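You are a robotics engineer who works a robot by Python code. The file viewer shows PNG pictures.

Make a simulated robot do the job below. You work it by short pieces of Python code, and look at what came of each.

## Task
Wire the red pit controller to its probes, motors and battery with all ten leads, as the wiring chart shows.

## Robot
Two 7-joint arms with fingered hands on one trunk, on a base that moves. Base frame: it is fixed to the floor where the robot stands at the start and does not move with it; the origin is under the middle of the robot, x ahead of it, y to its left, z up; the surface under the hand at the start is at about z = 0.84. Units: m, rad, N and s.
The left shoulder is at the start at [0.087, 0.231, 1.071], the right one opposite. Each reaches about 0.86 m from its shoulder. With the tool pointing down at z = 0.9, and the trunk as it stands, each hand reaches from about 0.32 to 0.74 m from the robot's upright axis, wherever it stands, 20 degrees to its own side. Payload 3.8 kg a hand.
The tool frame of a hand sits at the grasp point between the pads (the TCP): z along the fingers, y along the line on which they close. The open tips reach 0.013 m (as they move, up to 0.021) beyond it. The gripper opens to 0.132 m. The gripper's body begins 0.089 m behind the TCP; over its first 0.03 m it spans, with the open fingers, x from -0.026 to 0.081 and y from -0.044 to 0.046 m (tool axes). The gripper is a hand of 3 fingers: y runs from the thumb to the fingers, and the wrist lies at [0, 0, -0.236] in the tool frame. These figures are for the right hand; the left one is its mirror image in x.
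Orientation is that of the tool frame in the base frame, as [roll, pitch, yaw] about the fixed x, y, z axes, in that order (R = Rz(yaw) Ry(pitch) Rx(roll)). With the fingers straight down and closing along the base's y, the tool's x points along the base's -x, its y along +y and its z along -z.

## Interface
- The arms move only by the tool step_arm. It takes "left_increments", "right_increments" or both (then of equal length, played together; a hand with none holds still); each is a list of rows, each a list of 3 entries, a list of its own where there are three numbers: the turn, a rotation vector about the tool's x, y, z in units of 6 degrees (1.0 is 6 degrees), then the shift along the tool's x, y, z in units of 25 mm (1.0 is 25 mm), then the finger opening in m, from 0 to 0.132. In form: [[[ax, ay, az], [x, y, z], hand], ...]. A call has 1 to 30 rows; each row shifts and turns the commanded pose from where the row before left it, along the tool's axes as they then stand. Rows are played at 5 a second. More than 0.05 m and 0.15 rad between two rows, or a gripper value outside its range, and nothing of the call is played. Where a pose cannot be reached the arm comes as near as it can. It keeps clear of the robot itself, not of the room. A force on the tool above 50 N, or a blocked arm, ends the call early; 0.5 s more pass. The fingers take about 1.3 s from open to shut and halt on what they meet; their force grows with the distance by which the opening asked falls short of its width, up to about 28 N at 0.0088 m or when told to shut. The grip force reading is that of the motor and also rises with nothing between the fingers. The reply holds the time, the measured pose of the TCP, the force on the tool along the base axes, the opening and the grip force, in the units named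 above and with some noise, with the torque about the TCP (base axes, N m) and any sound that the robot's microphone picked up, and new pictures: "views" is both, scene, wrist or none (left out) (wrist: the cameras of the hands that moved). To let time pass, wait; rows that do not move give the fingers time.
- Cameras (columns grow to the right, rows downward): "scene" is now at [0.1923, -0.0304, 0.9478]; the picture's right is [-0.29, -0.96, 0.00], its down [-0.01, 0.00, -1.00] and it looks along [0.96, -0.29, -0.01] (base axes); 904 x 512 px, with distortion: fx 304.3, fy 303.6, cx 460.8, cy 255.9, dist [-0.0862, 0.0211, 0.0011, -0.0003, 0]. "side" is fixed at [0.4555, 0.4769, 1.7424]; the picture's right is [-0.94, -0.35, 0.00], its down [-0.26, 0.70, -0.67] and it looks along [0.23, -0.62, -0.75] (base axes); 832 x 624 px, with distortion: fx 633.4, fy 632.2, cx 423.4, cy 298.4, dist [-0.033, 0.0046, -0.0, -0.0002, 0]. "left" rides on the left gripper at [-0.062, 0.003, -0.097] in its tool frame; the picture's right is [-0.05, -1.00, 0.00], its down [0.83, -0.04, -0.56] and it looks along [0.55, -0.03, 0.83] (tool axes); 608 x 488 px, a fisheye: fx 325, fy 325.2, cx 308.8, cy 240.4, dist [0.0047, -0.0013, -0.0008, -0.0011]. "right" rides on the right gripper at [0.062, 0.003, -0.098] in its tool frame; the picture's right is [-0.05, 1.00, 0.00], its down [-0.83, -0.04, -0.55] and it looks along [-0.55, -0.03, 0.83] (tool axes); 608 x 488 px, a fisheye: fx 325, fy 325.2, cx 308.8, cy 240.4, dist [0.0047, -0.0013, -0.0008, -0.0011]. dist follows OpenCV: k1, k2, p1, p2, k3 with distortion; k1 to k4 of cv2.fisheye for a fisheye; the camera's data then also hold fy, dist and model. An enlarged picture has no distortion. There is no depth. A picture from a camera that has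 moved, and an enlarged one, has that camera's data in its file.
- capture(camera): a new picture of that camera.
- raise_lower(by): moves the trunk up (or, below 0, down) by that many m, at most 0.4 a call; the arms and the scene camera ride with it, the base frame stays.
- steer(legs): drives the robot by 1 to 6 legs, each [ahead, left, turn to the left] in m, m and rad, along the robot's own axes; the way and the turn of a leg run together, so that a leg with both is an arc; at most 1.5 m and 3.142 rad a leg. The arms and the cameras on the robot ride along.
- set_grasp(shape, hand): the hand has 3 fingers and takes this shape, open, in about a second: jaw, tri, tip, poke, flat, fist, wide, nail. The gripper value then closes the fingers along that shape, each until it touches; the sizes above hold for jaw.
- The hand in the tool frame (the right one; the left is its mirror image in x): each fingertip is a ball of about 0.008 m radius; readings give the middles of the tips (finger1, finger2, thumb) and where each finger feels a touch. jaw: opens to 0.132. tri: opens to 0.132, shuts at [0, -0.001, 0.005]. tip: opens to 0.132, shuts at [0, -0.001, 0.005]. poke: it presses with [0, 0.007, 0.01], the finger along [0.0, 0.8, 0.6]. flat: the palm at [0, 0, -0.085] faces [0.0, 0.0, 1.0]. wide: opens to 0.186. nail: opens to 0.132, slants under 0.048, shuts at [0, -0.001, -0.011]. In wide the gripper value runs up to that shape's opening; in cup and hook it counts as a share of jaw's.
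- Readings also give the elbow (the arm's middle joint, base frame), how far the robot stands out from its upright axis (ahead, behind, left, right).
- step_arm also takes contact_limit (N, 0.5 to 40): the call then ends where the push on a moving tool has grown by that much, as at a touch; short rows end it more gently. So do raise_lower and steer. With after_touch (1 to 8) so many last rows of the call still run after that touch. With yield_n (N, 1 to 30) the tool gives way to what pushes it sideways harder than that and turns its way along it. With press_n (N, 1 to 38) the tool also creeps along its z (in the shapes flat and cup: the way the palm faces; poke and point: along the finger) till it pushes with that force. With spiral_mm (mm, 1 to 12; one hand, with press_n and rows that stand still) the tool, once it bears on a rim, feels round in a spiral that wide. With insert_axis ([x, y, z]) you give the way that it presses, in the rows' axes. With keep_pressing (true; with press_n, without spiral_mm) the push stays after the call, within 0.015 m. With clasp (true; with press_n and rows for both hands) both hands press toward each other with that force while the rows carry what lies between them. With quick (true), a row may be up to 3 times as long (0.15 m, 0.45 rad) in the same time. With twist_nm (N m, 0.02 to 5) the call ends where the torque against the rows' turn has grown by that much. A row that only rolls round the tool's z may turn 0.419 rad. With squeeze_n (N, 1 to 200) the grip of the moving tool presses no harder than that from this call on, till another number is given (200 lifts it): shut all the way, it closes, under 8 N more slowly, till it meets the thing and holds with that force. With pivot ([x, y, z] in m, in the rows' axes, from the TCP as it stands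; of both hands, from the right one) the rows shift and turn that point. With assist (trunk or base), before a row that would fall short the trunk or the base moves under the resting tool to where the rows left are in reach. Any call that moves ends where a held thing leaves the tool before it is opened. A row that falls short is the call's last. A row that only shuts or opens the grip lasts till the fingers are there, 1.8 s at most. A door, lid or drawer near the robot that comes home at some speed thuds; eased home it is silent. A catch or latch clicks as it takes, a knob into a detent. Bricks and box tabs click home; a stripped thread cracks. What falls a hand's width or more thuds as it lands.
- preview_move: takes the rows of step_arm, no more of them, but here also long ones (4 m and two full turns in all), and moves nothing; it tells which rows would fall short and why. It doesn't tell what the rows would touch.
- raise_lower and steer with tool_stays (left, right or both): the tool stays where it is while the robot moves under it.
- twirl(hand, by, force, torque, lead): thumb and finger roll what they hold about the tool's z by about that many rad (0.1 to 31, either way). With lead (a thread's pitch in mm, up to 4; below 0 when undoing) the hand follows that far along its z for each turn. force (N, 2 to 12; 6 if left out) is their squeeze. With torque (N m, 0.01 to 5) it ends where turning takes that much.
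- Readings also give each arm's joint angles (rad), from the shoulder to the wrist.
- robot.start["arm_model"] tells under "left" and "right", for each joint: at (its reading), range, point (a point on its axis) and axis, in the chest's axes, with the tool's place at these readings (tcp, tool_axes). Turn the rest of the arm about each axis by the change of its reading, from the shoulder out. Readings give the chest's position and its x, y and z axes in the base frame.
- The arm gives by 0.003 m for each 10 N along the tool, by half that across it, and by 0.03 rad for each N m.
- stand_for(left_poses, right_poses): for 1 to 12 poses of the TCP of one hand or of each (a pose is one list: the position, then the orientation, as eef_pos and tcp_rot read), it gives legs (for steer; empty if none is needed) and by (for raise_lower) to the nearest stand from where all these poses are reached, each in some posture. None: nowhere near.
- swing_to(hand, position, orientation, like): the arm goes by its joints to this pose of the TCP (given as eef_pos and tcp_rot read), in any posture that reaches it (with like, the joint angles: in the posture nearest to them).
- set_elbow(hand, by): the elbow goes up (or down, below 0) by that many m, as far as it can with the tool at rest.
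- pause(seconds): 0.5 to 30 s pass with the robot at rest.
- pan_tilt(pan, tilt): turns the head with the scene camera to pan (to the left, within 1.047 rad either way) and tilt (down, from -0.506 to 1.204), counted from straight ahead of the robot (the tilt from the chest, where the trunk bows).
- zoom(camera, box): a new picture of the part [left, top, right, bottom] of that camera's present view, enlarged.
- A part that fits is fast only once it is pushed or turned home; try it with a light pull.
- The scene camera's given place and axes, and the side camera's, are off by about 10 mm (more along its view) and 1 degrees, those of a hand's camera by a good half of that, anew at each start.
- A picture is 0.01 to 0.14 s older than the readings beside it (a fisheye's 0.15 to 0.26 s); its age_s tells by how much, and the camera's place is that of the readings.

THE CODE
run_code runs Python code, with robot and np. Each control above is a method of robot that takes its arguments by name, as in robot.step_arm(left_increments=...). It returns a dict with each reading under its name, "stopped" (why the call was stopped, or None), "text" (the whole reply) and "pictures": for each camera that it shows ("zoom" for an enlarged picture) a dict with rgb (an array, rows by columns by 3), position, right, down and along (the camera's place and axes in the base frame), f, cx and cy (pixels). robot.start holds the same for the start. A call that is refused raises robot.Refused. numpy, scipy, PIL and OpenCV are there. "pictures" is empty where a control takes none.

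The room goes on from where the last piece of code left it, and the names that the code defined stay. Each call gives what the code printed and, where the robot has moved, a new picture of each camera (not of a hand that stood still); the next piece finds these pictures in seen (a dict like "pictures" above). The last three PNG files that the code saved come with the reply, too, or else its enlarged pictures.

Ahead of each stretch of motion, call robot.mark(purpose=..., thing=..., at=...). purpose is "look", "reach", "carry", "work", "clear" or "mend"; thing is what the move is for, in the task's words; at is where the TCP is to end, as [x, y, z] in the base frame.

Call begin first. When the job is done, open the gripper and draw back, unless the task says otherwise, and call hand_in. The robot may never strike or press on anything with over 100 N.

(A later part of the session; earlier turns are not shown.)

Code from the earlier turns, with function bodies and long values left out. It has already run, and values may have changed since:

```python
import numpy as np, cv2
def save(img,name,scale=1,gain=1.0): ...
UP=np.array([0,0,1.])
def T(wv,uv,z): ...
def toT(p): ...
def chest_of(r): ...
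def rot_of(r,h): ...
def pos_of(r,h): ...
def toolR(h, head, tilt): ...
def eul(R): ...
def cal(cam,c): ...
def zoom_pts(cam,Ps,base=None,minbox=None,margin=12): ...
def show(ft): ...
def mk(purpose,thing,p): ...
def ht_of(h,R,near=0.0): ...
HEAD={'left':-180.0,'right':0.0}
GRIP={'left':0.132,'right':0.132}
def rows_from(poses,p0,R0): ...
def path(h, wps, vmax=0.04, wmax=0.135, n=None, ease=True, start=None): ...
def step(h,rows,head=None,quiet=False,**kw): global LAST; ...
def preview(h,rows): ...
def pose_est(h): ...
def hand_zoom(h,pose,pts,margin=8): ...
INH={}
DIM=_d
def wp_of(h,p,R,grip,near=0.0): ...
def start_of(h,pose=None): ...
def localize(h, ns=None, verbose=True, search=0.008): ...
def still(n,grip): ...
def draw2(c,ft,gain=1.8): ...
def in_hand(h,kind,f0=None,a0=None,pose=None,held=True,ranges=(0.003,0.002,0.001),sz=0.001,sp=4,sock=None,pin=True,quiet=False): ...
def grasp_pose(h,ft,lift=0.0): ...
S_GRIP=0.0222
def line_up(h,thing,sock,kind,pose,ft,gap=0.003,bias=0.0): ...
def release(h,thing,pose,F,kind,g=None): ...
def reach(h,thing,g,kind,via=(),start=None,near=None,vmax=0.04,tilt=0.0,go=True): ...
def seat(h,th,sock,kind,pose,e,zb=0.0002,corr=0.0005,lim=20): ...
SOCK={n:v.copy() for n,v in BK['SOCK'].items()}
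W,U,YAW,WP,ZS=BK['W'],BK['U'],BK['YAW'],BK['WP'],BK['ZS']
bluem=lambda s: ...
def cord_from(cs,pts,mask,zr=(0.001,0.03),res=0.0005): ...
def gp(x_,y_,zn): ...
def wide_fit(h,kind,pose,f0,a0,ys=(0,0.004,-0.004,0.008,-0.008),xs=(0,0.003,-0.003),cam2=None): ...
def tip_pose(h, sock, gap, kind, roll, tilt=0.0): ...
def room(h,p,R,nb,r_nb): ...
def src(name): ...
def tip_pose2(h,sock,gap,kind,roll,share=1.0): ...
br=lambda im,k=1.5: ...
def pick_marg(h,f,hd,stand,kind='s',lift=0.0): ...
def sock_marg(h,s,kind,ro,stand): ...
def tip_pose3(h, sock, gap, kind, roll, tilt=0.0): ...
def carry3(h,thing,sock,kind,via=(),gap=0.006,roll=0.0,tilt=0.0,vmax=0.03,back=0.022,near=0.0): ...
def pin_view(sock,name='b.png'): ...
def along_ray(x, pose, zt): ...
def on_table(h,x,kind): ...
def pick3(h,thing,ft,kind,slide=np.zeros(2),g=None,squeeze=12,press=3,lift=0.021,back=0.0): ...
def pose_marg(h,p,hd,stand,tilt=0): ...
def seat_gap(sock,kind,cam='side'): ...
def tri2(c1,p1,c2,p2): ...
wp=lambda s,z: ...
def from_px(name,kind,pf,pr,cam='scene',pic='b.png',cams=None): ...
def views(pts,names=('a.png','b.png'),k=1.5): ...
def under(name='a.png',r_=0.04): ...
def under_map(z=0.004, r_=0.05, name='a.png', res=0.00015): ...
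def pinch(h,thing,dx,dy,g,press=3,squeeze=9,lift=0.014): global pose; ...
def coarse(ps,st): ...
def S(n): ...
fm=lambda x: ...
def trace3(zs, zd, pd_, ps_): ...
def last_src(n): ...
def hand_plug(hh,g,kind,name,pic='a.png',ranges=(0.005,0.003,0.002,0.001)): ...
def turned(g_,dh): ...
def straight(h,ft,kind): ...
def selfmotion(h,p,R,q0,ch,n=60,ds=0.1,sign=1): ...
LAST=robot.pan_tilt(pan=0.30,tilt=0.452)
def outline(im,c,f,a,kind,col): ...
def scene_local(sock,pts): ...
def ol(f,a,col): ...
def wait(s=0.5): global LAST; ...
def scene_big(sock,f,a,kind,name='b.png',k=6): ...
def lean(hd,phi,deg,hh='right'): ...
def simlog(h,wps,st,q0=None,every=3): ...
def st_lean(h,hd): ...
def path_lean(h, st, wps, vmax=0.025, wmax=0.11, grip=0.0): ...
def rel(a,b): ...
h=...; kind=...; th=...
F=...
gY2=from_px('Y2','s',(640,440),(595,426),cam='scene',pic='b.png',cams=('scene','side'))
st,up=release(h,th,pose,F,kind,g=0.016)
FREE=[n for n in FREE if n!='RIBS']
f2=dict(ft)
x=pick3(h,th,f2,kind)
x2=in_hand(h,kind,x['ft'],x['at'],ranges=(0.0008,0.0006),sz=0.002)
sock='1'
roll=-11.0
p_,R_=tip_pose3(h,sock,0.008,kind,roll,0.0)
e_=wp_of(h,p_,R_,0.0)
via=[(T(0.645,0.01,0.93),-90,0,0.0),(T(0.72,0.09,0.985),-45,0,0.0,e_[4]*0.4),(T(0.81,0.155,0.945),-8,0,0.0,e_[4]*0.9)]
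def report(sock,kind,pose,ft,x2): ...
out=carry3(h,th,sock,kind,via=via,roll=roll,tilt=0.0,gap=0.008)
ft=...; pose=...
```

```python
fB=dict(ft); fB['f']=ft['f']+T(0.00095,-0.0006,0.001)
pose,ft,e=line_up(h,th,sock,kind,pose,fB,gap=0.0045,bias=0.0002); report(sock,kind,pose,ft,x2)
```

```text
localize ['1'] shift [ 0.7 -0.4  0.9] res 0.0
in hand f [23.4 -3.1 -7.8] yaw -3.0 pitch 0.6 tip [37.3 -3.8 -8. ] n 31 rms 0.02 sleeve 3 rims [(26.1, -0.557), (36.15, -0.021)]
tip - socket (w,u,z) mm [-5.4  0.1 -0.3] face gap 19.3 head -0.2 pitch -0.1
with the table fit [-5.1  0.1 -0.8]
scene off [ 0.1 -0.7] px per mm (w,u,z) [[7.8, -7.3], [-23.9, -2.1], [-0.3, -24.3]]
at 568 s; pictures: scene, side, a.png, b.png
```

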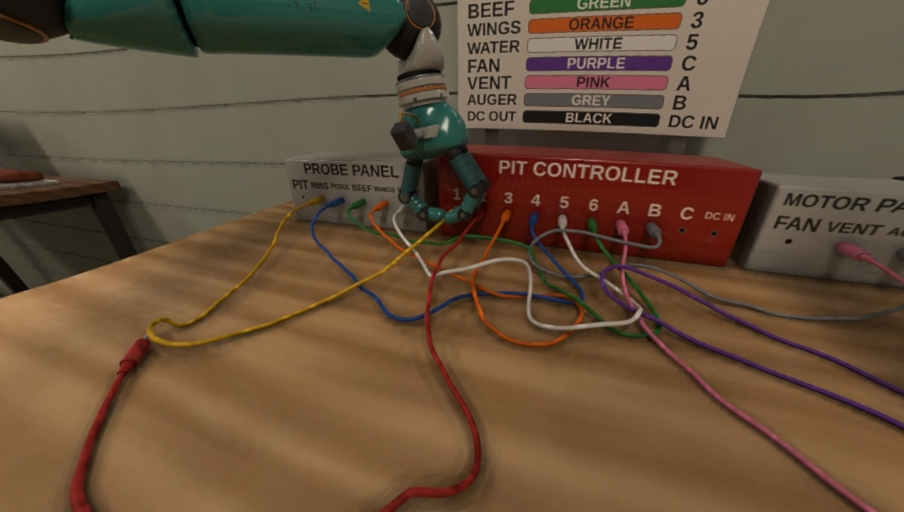

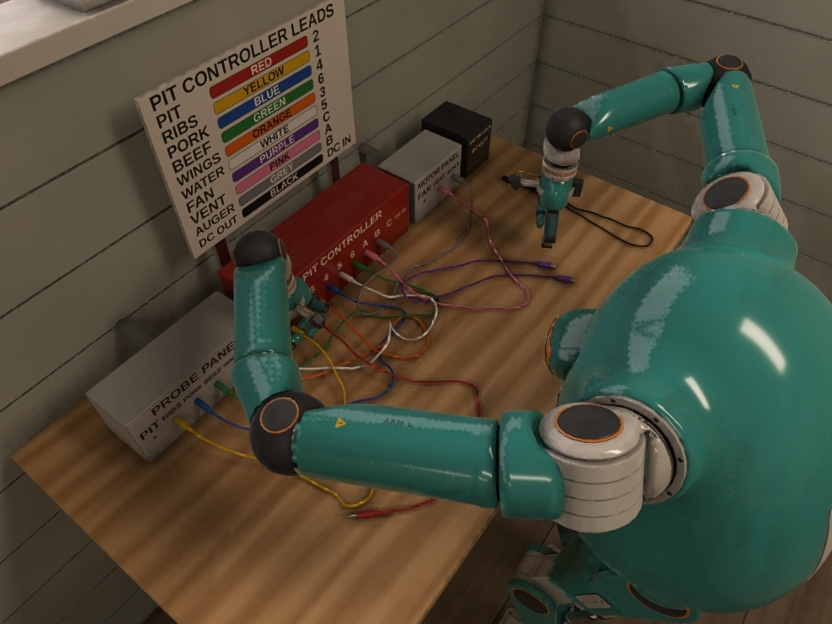

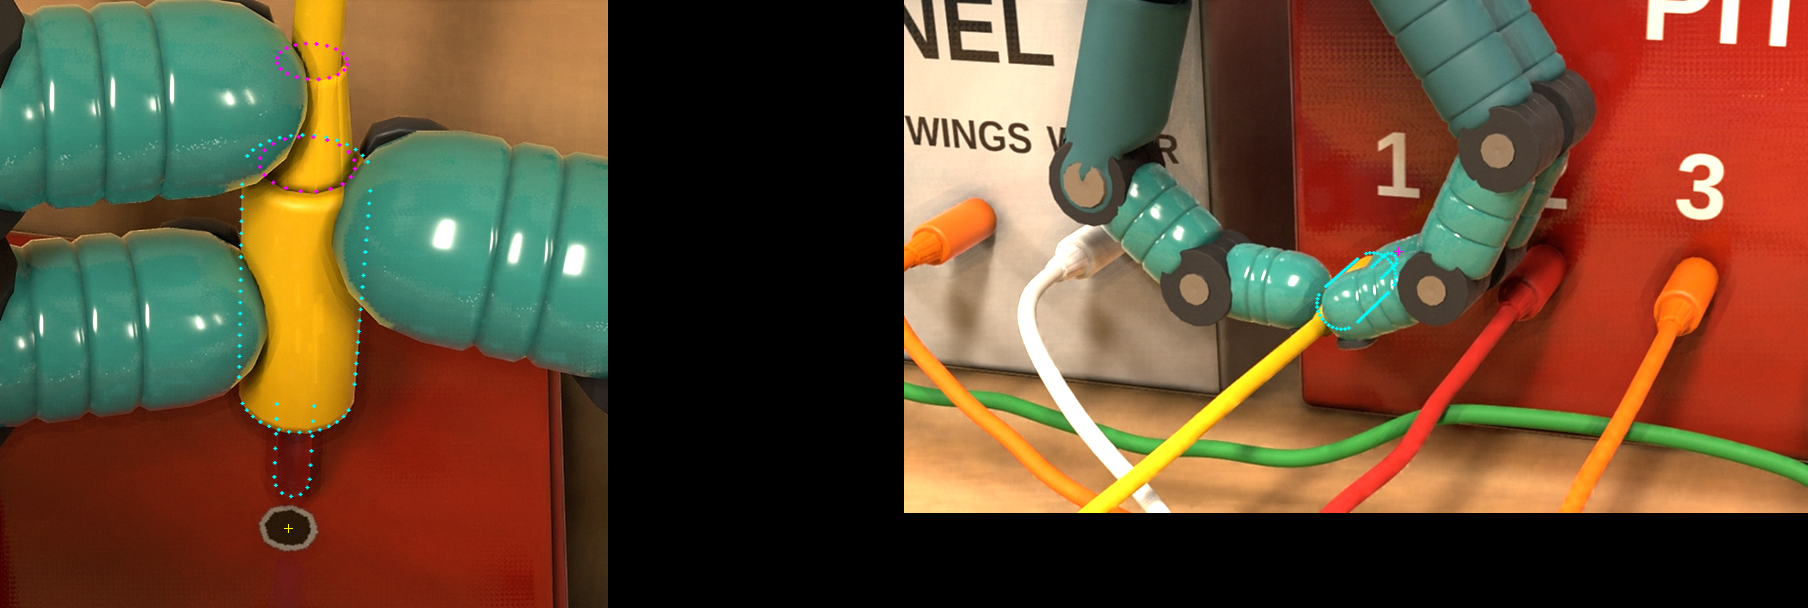

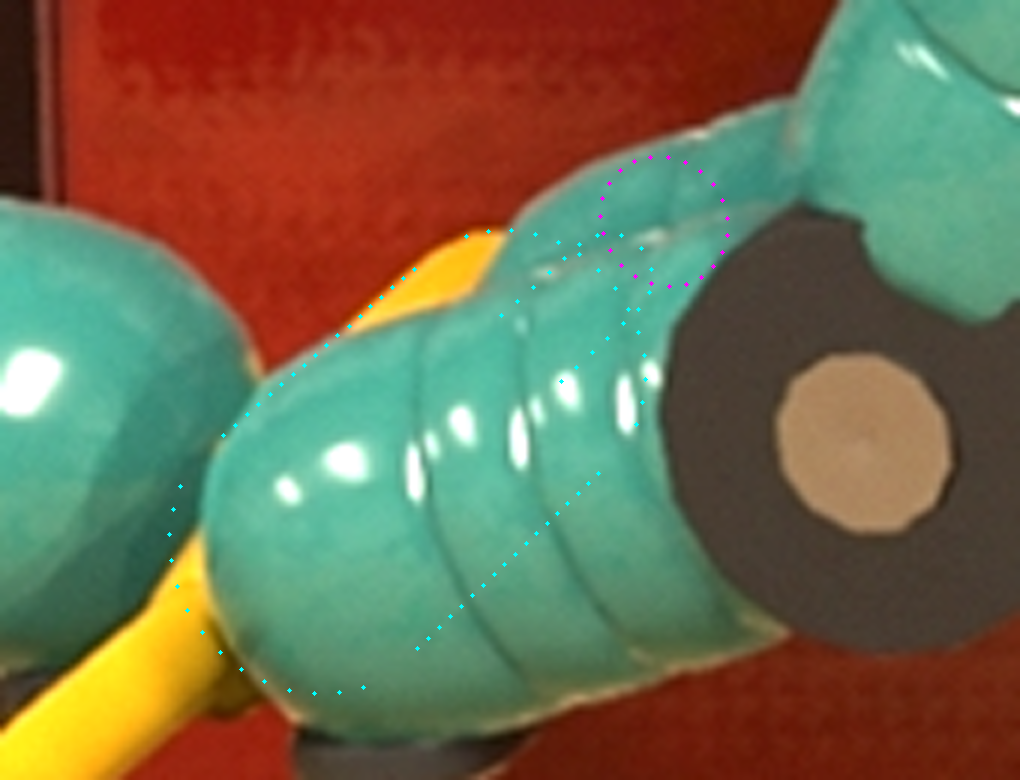

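```python
_localize0=localize if '_localize0' not in globals() else _localize0
LSH={}
def localize(h,ns=None,verbose=True,search=0.008):
    p0=pose_est(h); pose,obs=_localize0(h,ns,verbose,search)
    if obs: LSH[h]=(pose[0]-p0[0],pose[1]@p0[1].T,p0[0])
    elif h in LSH and np.linalg.norm(LSH[h][2]-p0[0])<0.035: pose=(p0[0]+LSH[h][0],LSH[h][1]@p0[1]); print('(last shift kept)') if verbose else None
    return pose,obs
pose,_=localize(h)
ok,pose,ft,F=seat(h,th,sock,kind,pose,e)
```

```text
localize ['1'] shift [ 0.7 -0.4  0.9] res 0.0
entered: F [-2.2  0.3 -0.2] tq [0.03 0.01 0.04] gf 22.2 [] 
localize [] shift [0. 0. 0.] res 0.0
(last shift kept)
in hand f [24.  -3.  -7.5] yaw -2.7 pitch 2.0 tip [37.8 -3.7 -7.9] n 15 rms 0.03 sleeve 3 rims [(26.15, -0.514)]
tip - socket (w,u,z) mm [ 5.6 -0.3  0.2] face gap 8.3 head -0.2 pitch 1.4
pushed: F [-7.1  0.3  0. ] tq [-0.02 -0.07  0.06] gf 22.0 ['heard: snap'] stopped in row 10 (left hand): the force on the tool changed [[-0.0107, 0.0036, -0.0078], [0.0106, 0.0042, -0.0097], [0.0017, -0.0049, -0.0087]]
localize [] shift [0. 0. 0.] res 0.0
(last shift kept)
in hand f [22.1 -3.3 -7.3] yaw -3.2 pitch 2.0 tip [36.  -4.1 -7.8] n 14 rms 0.04 sleeve 5 rims [(26.05, -0.565), (36.2, -0.026)]
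tip - socket (w,u,z) mm [13.9 -0.6  0.4] face gap 0.0 head 0.1 pitch 0.9
pull F [ 4.7  0.9 -0.1] gap -0.2 []
HOLDS
at 574 s; pictures: scene, left, side, a.png
```

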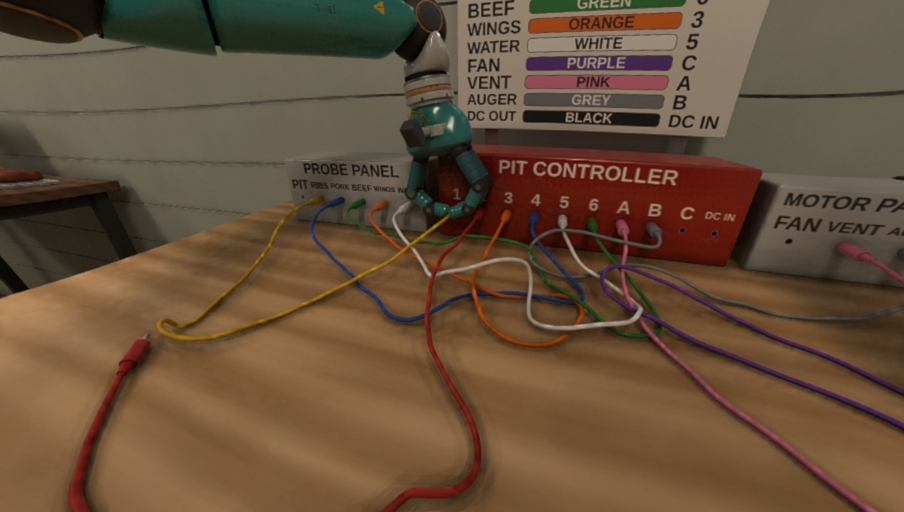

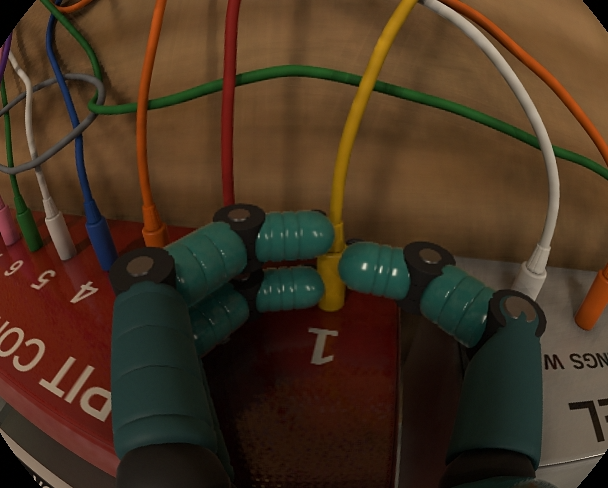

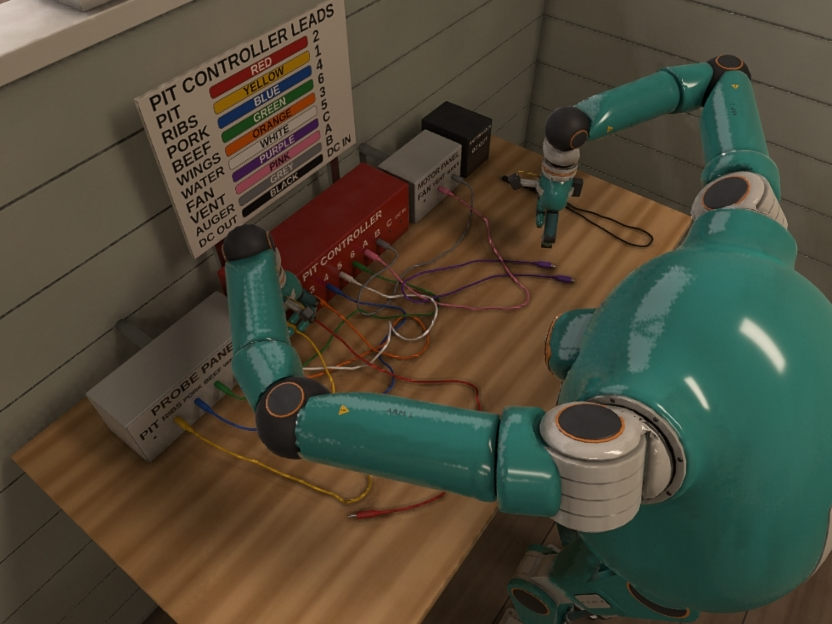

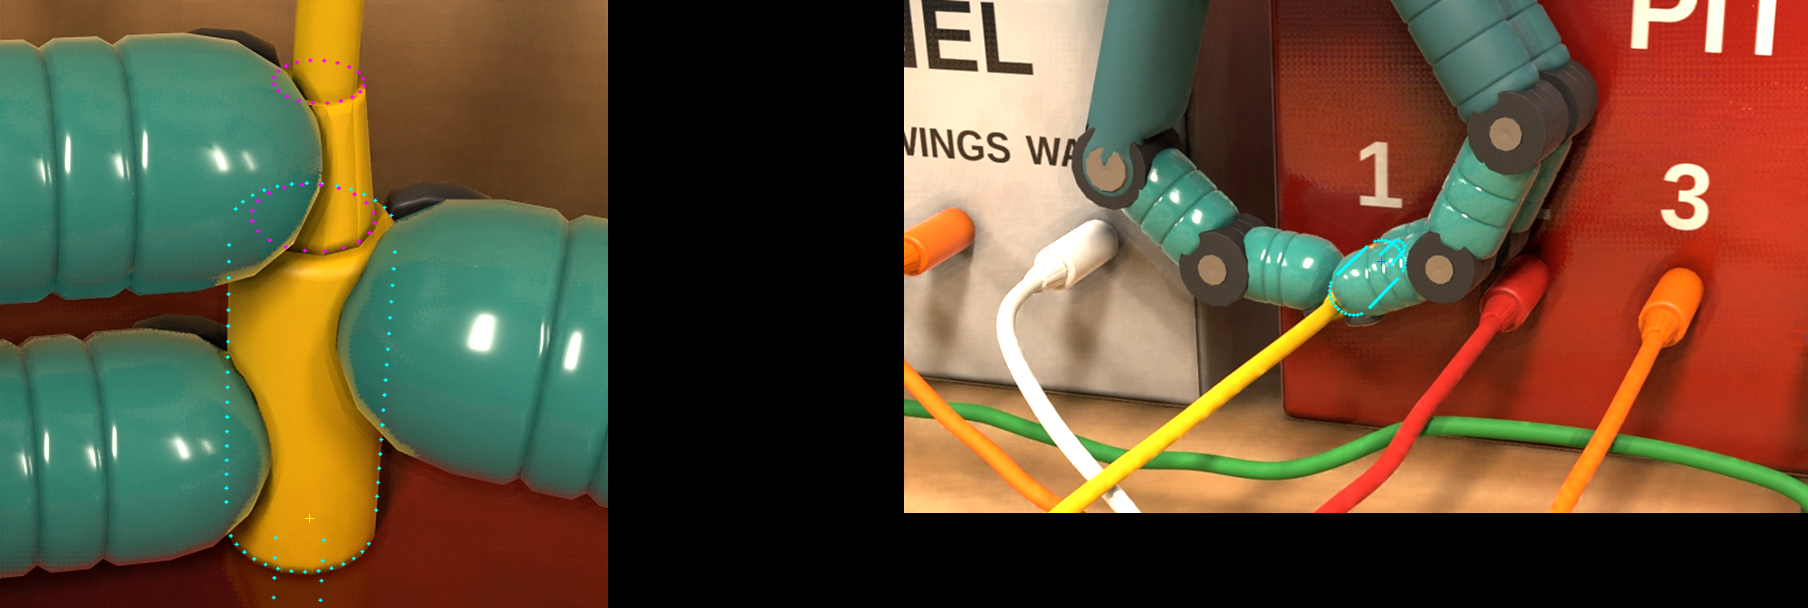

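```python
FREE=[n for n in FREE if n!='1']
gR1=from_px('R1','s',(143,345),(130,362),cam='scene',pic='b.png',cams=('scene','side'))
st=start_of(h); up=(st[0]-st[1][:,2]*0.02-W*0.004,st[2],st[3],0.016,st[4])
pg,hd=grasp_pose(h,gR1,0.0); print(toT(pg),hd)
for hh in (hd-2.5,hd-12,hd-18,hd-24):
    rows,ps,he=path(h,[up,(T(0.78,0.2,0.96),0,0,0.024,st[4]*0.5),(pg+UP*0.07+W*0.02,hh-8,0,0.026),(pg+UP*0.03,hh,0,0.026),(pg,hh,0,0.026)],start=st)
    print(round(hh),len(rows),preview(h,rows).split('\n')[0][:260])
hh=hd-2.5-360
rows,ps,he=path(h,[up,(T(0.74,0.25,0.99),-100,0,0.024),(pg+UP*0.1,hh+40,0,0.026),(pg+UP*0.03,hh,0,0.026),(pg,hh,0,0.026)],start=st)
print(round(hh),len(rows),preview(h,rows_from(ps[1::2]+[ps[-1]],*st[:2])).split('\n')[0][:260])
print(robot.stand_for(left_poses=[list(map(float,np.r_[pg,eul(toolR(h,hd-2.5,0))]))])['text'][:300])
```

```text
R1 f(T)=[0.5948 0.345  0.8459] head 43.3 pitch -0.4 n=112 rms=0.05
[0.5793 0.329  0.8372] 43.33286470850481
41 13 left hand would fall short: row 10, 11, 12 (row 10: joint 3, 7 at its end (1 is at the shoulder); short by 0.013 m and 0.052 rad; another posture of the arm reaches the last pose; with assist the robot looks for a place from which the rows are in reach)
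31 13 every row is in reach
25 13 every row is in reach
19 13 every row is in reach
-319 44 every row is in reach
legs: []
by: 0.0
at 574 s; pictures: scene, side, b.png
```

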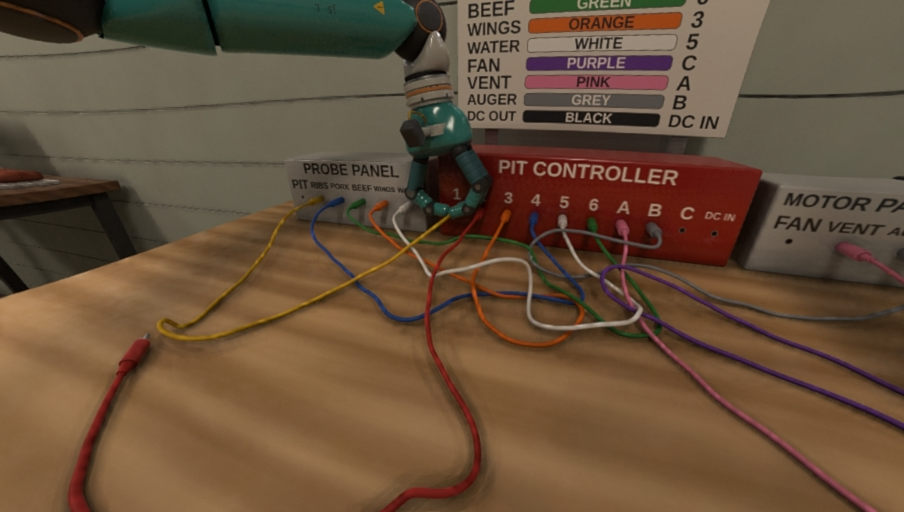

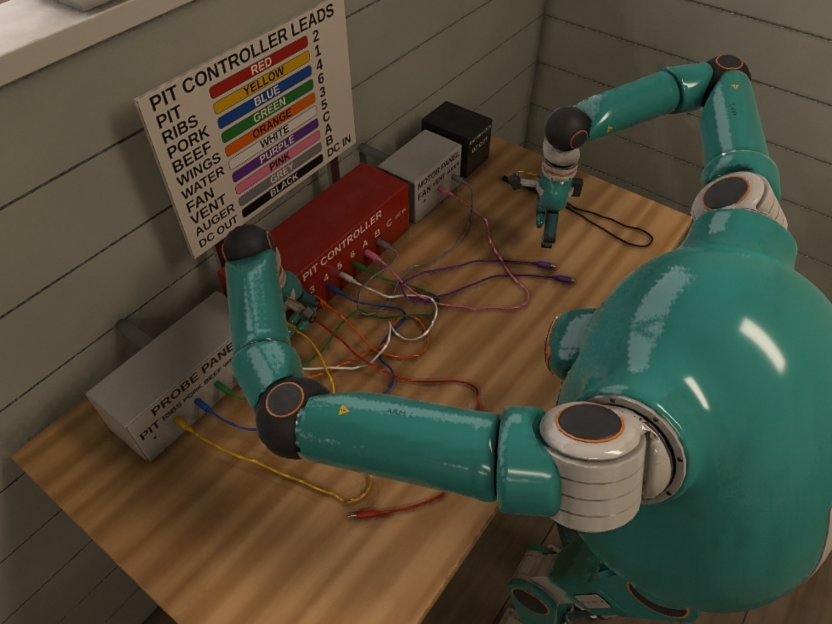

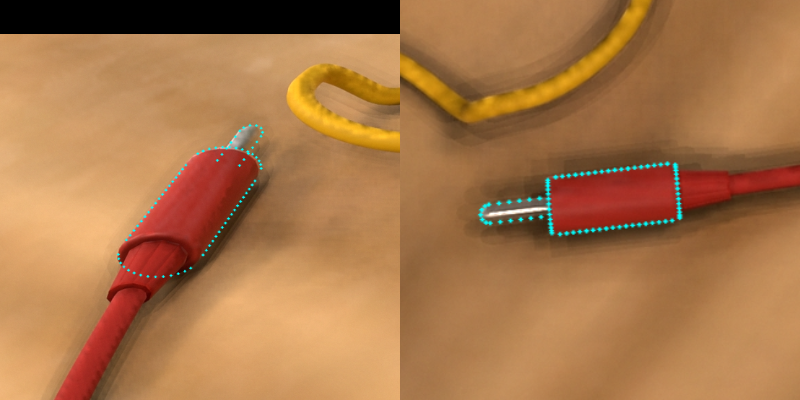

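```python
st,up=release(h,th,pose,F,kind,g=0.016); th='red lead'
g2=turned(gR1,-10.5); pg,hd=grasp_pose(h,g2,0.0)
ft=reach(h,th,g2,kind,via=[up,(T(0.78,0.2,0.96),0,0,0.021,st[4]*0.5),(pg+UP*0.08+W*0.02,hd-10,0,0.021)],start=st,near=30,o=0.021,off=UP*0.004)
if ft is not None:
    wait(); pose=pose_est(h); ft=in_hand(h,kind,ft['ft'],ft['at'],pose,held=False,ranges=(0.003,0.002,0.001)); ft=on_table(h,ft,kind); print(seat_gap('1','s')[:3])
    c=hand_zoom(h,pose,[ft['f']+ft['a']*0.03,ft['f']-ft['a']*0.05,ft['f']+pose[1][:,1]*0.05,ft['f']-pose[1][:,1]*0.02],margin=4); save(draw2(c,ft),'a.png')
    z=cal('scene',zoom_pts('scene',[ft['f']+ft['a']*0.03,ft['f']-ft['a']*0.05,ft['f']+pose[1][:,1]*0.06,ft['f']+UP*0.04])); save(br(z['rgb'],1.4),'b.png')
```

```text
released, width 0.0152 [] None
13 left hand would fall short: row 12 (row 12: joint 6, 7 at its end (1 is at the shoulder); short by 0.037 m and 0.087 rad; another posture of the arm reaches the last pose; with assist the robot looks for a place from which the rows are in reach) | sim (np.float64(0.0666), np.float64(0.02))
at 575 s; pictures: scene, left, side
```

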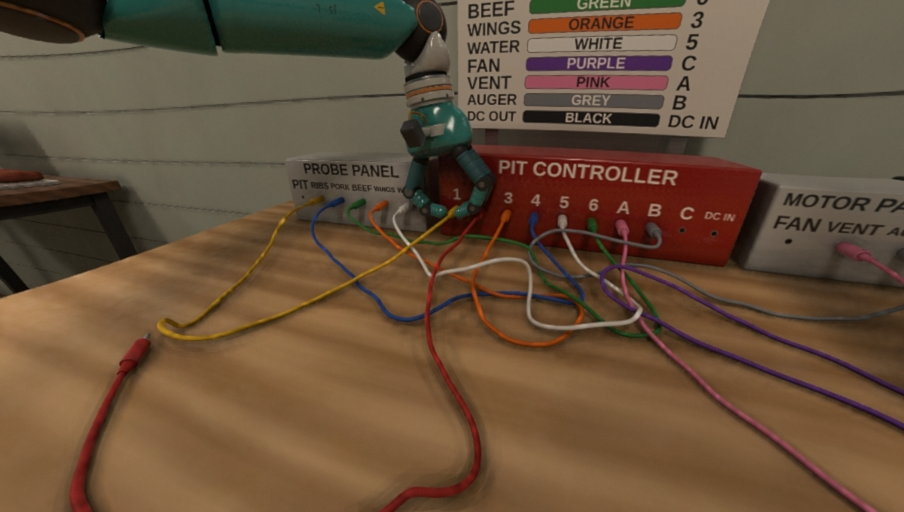

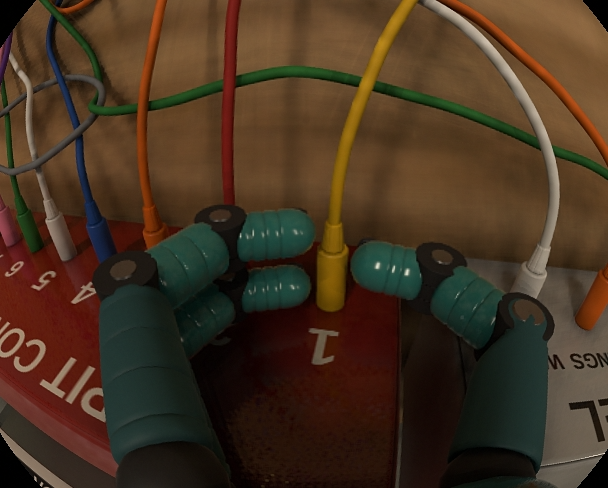

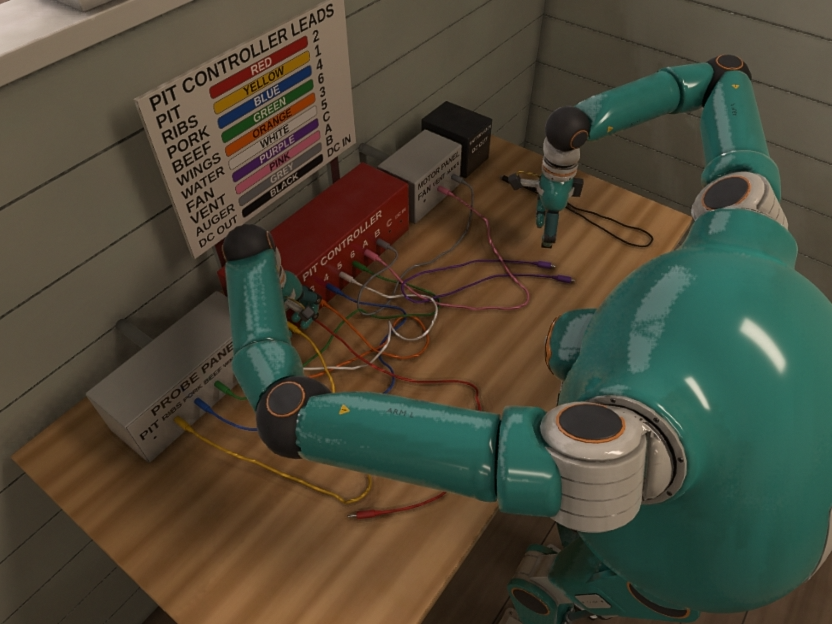

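```python
ch=chest_of(LAST); pg,hd=grasp_pose(h,gR1,0.0)
q0=np.array([1.0,1.6,-1.1,2.4,-1.8,1.25,2.6])
for hh in (20,):
    for sg in (1,-1):
        for q_,el,mg in selfmotion(h,pg,toolR(h,hh,0),q0,ch,n=46,sign=sg)[::5]: print(sg,np.round(q_,2),np.round(el,3),round(mg,2))
for hh in (28,25,22,19):
  for vi in (0,1):
    via=[up,(T(0.78,0.2,0.96),0,0,0.021,st[4]*0.5),(pg+UP*0.08+W*0.02,hh-10,0,0.021)] if vi==0 else [up,(T(0.78,0.24,0.96),0,0,0.021,st[4]*0.5),(pg+UP*0.07+W*0.03+U*0.03,hh-5,0,0.021)]
    rows,ps,he=path(h,via+[(pg+UP*0.039,hh,0,0.021),(pg+UP*0.017,hh,0,0.021),(pg,hh,0,0.021)],start=st); print(hh,vi,preview(h,rows).split('\n')[0][:160])
```

```text
1 [ 0.94  1.65 -1.02  2.44 -1.8   1.24  2.98] [0.428 0.565 1.177] 0.02
1 [ 1.26  1.68 -1.39  2.45 -1.81  1.15  3.05] [0.438 0.559 1.202] -0.04
1 [ 1.58  1.68 -1.76  2.45 -1.82  1.07  3.07] [0.448 0.552 1.223] -0.07
1 [ 1.9   1.65 -2.13  2.44 -1.83  0.98  3.09] [0.459 0.542 1.246] -0.09
1 [ 2.2   1.56 -2.49  2.43 -1.84  0.85  3.14] [0.477 0.523 1.277] -0.14
1 [ 2.42  1.37 -2.81  2.41 -1.85  0.62  3.23] [0.508 0.483 1.32 ] -0.24
1 [ 2.52  1.1  -3.02  2.41 -1.94  0.35  3.42] [0.545 0.419 1.357] -0.45
1 [ 2.53  0.93 -3.11  2.41 -2.2   0.19  3.75] [0.566 0.372 1.369] -0.75
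1 [ 2.53  0.86 -3.15  2.41 -2.53  0.13  4.11] [0.574 0.351 1.372] -1.11
1 [ 2.53  0.81 -3.17  2.41 -2.88  0.11  4.47] [0.579 0.338 1.372] -1.47
-1 [ 0.94  1.65 -1.02  2.44 -1.8   1.24  2.98] [0.428 0.565 1.177] 0.02
-1 [ 0.64  1.56 -0.65  2.43 -1.81  1.37  2.99] [0.414 0.57  1.139] 0.01
-1 [ 0.41  1.37 -0.34  2.41 -1.86  1.59  2.93] [0.396 0.566 1.076] 0.07
-1 [ 0.32  1.09 -0.11  2.41 -1.97  1.88  2.82] [0.38  0.537 0.993] 0.11
-1 [ 0.3   0.79  0.04  2.41 -2.13  2.17  2.66] [0.374 0.482 0.919] -0.16
-1 [ 0.33  0.52  0.16  2.41 -2.37  2.39  2.42] [0.377 0.416 0.871] -0.38
-1 [ 0.37  0.31  0.26  2.41 -2.67  2.52  2.13] [0.387 0.356 0.846] -0.52
-1 [ 0.42  0.14  0.35  2.41 -2.99  2.58  1.8 ] [0.398 0.304 0.837] -0.58
-1 [ 0.48 -0.01  0.44  2.42 -3.32  2.58  1.48] [0.412 0.255 0.837] -0.57
-1 [ 0.57 -0.16  0.56  2.42 -3.63  2.52  1.16] [0.429 0.205 0.847] -0.77
28 0 every row is in reach
28 1 every row is in reach
25 0 every row is in reach
25 1 every row is in reach
22 0 every row is in reach
22 1 every row is in reach
19 0 every row is in reach
19 1 every row is in reach
at 575 s; pictures: scene, side
```

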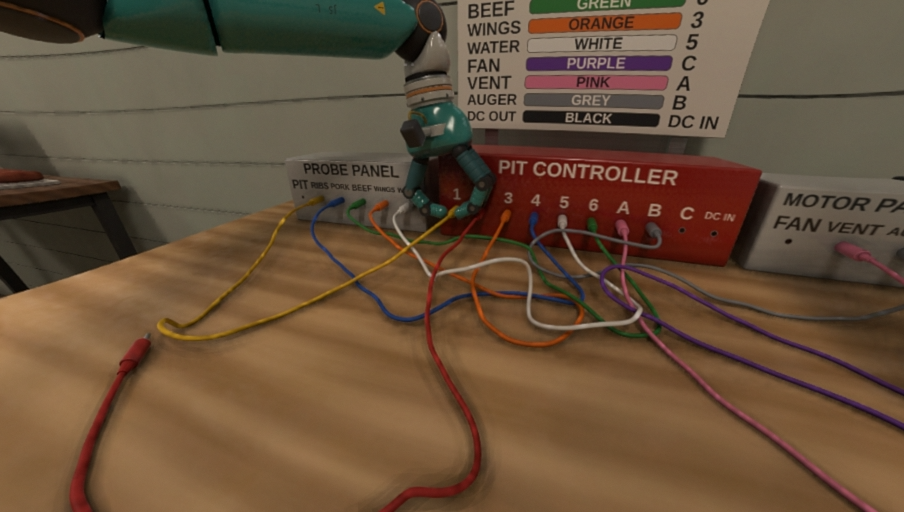

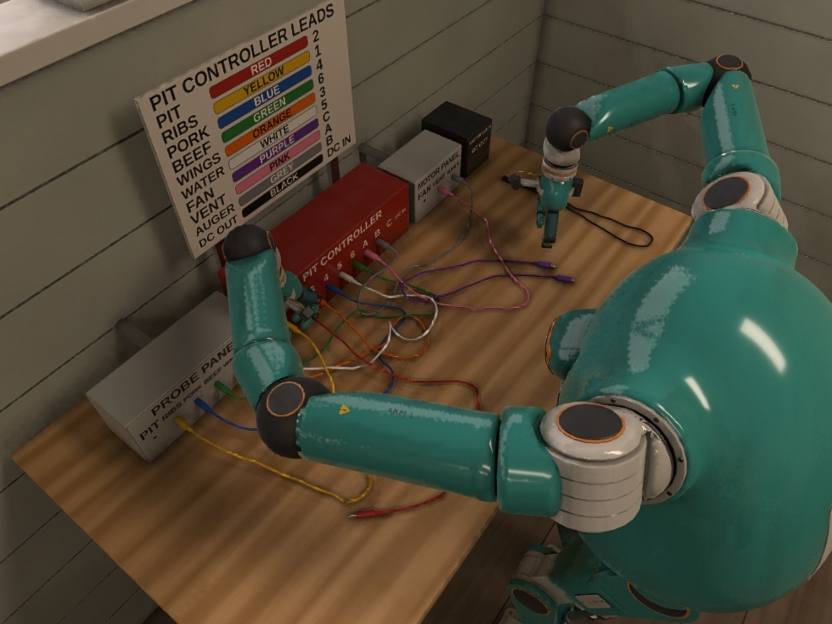

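```python
g2=turned(gR1,-14.8); pg,hd=grasp_pose(h,g2,0.0)
ft=reach(h,th,g2,kind,via=[up,(T(0.78,0.2,0.96),0,0,0.021,st[4]*0.5),(pg+UP*0.08+W*0.02,hd-10,0,0.022)],start=st,near=30,o=0.022,off=UP*0.004)
if ft is not None:
    wait(); pose=pose_est(h); ft=in_hand(h,kind,(gR1['f']-pose[0])@pose[1],gR1['a']@pose[1],pose,held=False,ranges=(0.005,0.003,0.002,0.001)); ft=on_table(h,ft,kind); print(seat_gap('1','s')[:3])
    c=hand_zoom(h,pose,[ft['f']+ft['a']*0.03,ft['f']-ft['a']*0.05,ft['f']+pose[1][:,1]*0.05,ft['f']-pose[1][:,1]*0.02],margin=4); save(draw2(c,ft),'a.png')
    z=cal('scene',zoom_pts('scene',[ft['f']+ft['a']*0.03,ft['f']-ft['a']*0.05,ft['f']+pose[1][:,1]*0.06,ft['f']+UP*0.04])); save(br(z['rgb'],1.4),'b.png')
```

```text
13 every row is in reach | sim (np.float64(0.0447), np.float64(0.02))
t=579.3 left T=[0.5789 0.3297 0.8531] head 26.2 tilt 0.4 roll [ 0.1 -0.   0. ] F(w,u,z)=[-0.3 -0.3  0.4] width 0.0218 gf 0.1 q=[ 0.36  1.25 -0.18  2.43 -1.86  1.76  3.01] stop=None
   > left joints allow a turn about the tool's z of: [6.109, 0.0]
   > stops so far: 1
in hand f [21.3 -7.5  7.3] yaw -16.8 pitch -0.8 tip [ 34.6 -11.5   7.5] n 61 rms 0.03 sleeve 10 rims [(26.15, -0.576), (36.1, -0.051)]
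f(T)=[0.5943 0.3456 0.8448] head 43.1 pitch -0.4 n=61 rms=0.03
in hand f [21.9 -7.6  6.7] yaw -16.8 pitch -0.6 tip [ 35.2 -11.6   6.8] n 61 rms 0.04 sleeve 10 rims [(26.15, -0.572), (36.1, -0.049)]
on table: f [22.1 -7.6  7. ]
(array([-2.6, -1.5,  0. ]), 0.04, 48)
at 580 s; pictures: scene, left, side, a.png, b.png
```

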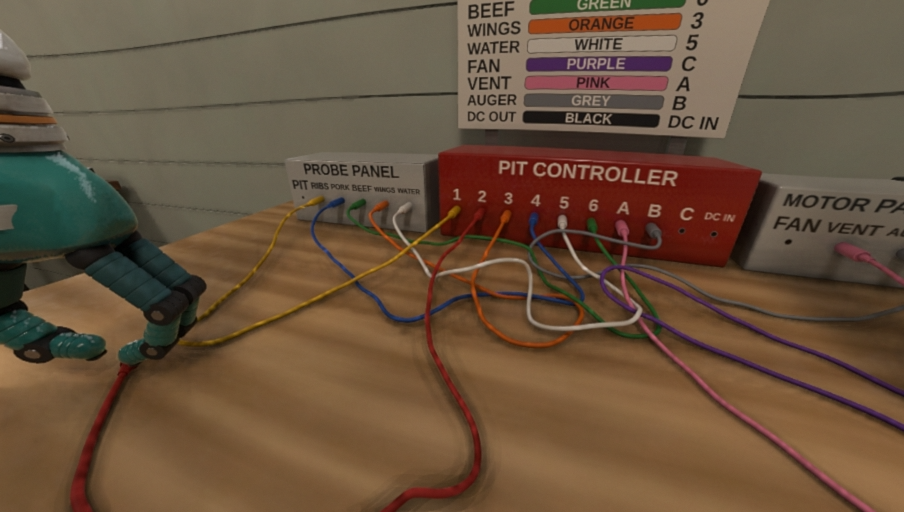

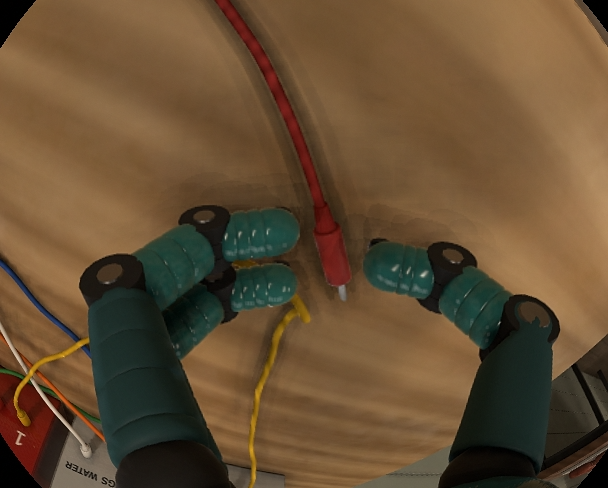

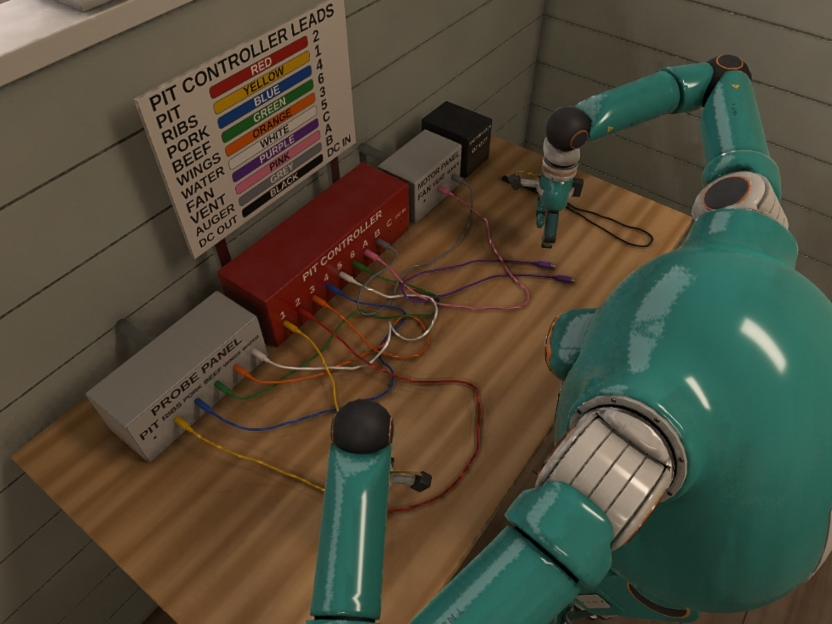

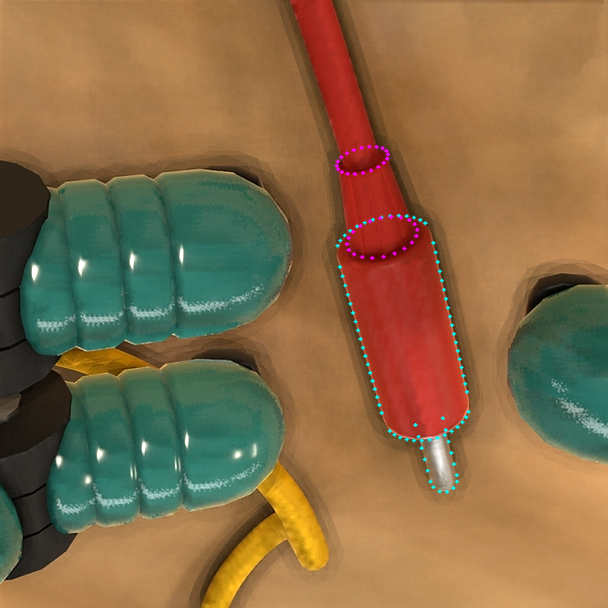

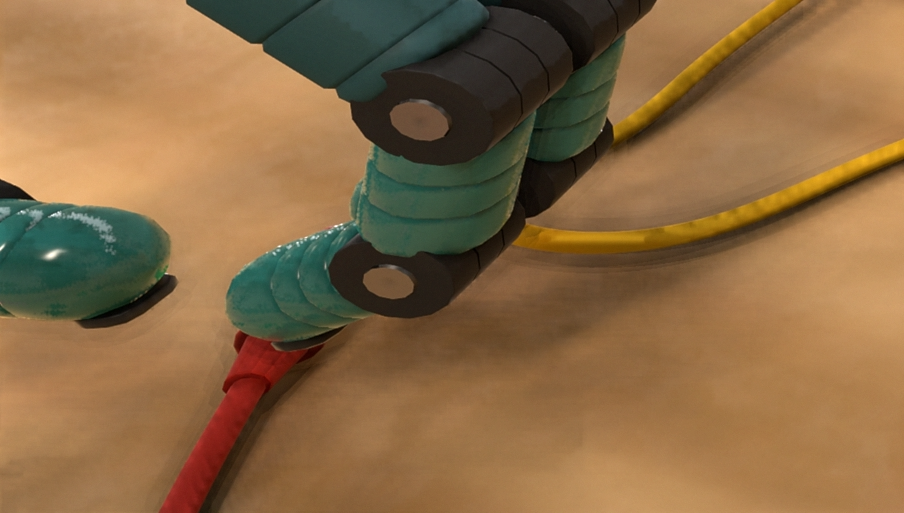

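```python
under_map(z=0.006)
f2=straight(h,ft,kind); mid=f2['ft']-f2['at']*S_GRIP; print(mid)
pv=preview(h,[[[0,0,0],[(mid[0]+0.001)/0.05,(mid[1]+0.0005)/0.05,0.008/0.025],0.022]]*2); print(pv.split('\n')[0][:300])
```

```text
[ 0.0008 -0.0012  0.0068]
every row is in reach
at 580 s; pictures: scene, side, a.png
```

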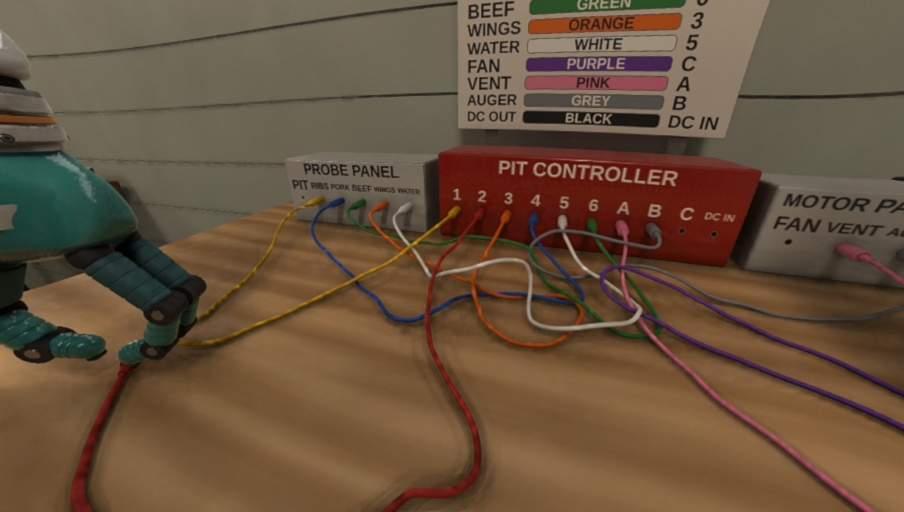

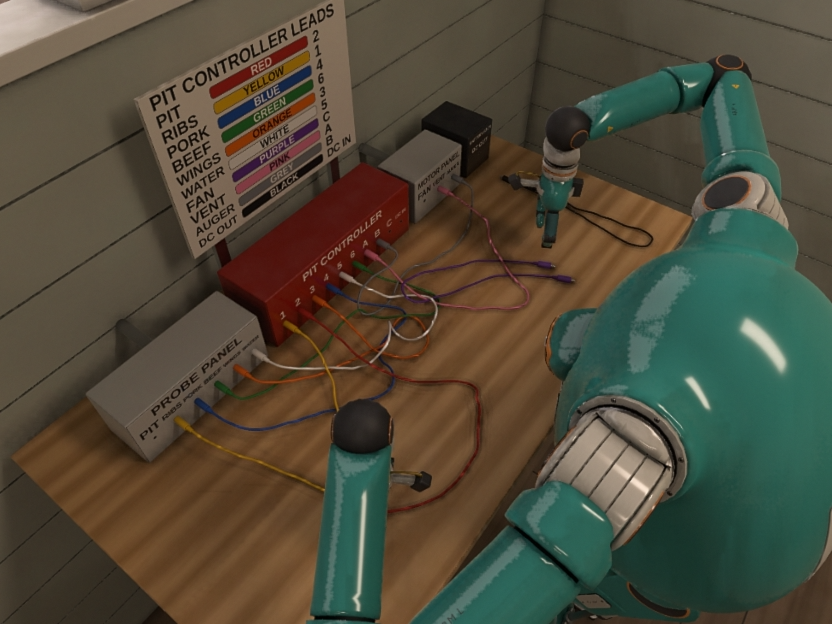

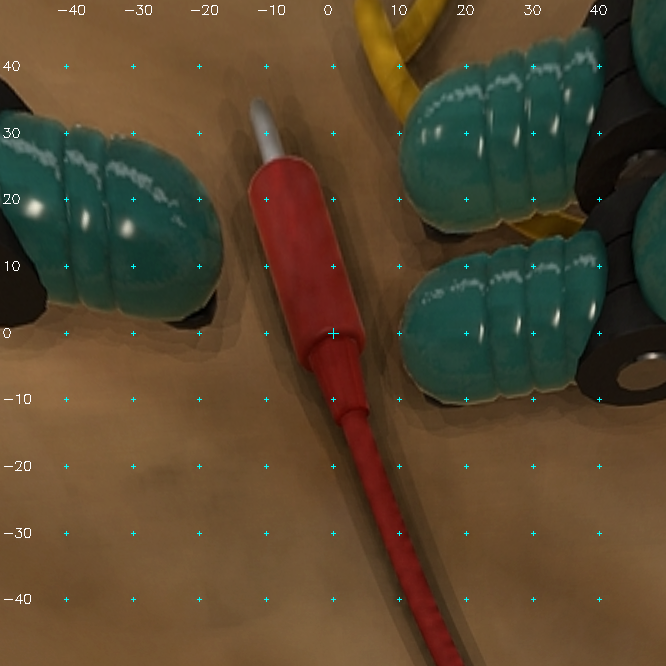

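```python
def go_down(h,thing,ft,kind,dx,dy,press=3):
    global pose
    g=GRIP[h]; dz=ft['ft'][2]+DIM[kind]['rb']+0.003; mk('reach',thing,ft['f']-ft['a']*S_GRIP-UP*0.008)
    r=step(h,[[[0,0,0],[dx/0.05,dy/0.05,float(max(dz-0.003,0)/0.05)],g]]*2+still(3,g),press_n=press,quiet=True)
    for _ in range(3):
        if r[h+'_wrist_force'][2]>1.8 or r['stopped']: break
        r=step(h,still(2,g),press_n=press,quiet=True)
    print('down T',toT(pos_of(r,h)),'F',np.round(toT(np.array(r[h+'_wrist_force'])),1),r.get(h+'_touch'),r['stopped'],np.round(ht_of(h,rot_of(r,h),HEAD[h])[:2],1))
    pose=pose_est(h); f0=np.array([ft['ft'][0]-dx,ft['ft'][1]-dy,-0.003-DIM[kind]['rb']])
    x=in_hand(h,kind,f0,ft['at'],pose=pose,held=False); save(draw2(x['cs'][0],x),'a.png'); print('z of the plug',round(x['ft'][2]*1e3,1))
    x=along_ray(x,pose,-0.003-DIM[kind]['rb']); print('mid',np.round((x['ft']-x['at']*S_GRIP)*1e3,1)); return x
x=go_down(h,th,ft,kind,0.0015,-0.0012)
```

```text
down T [0.5788 0.3311 0.8383] F [-0.6 -0.4  4.1] None None [26.1  0.4]
in hand f [20.3 -6.9 -7.3] yaw -16.9 pitch -0.9 tip [ 33.6 -11.   -7.1] n 59 rms 0.03 sleeve 10 rims [(26.1, -0.546), (36.15, -0.047)]
z of the plug -7.3
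mid [-1.7 -0.4 -8.6]
at 581 s; pictures: scene, left, side, a.png
```

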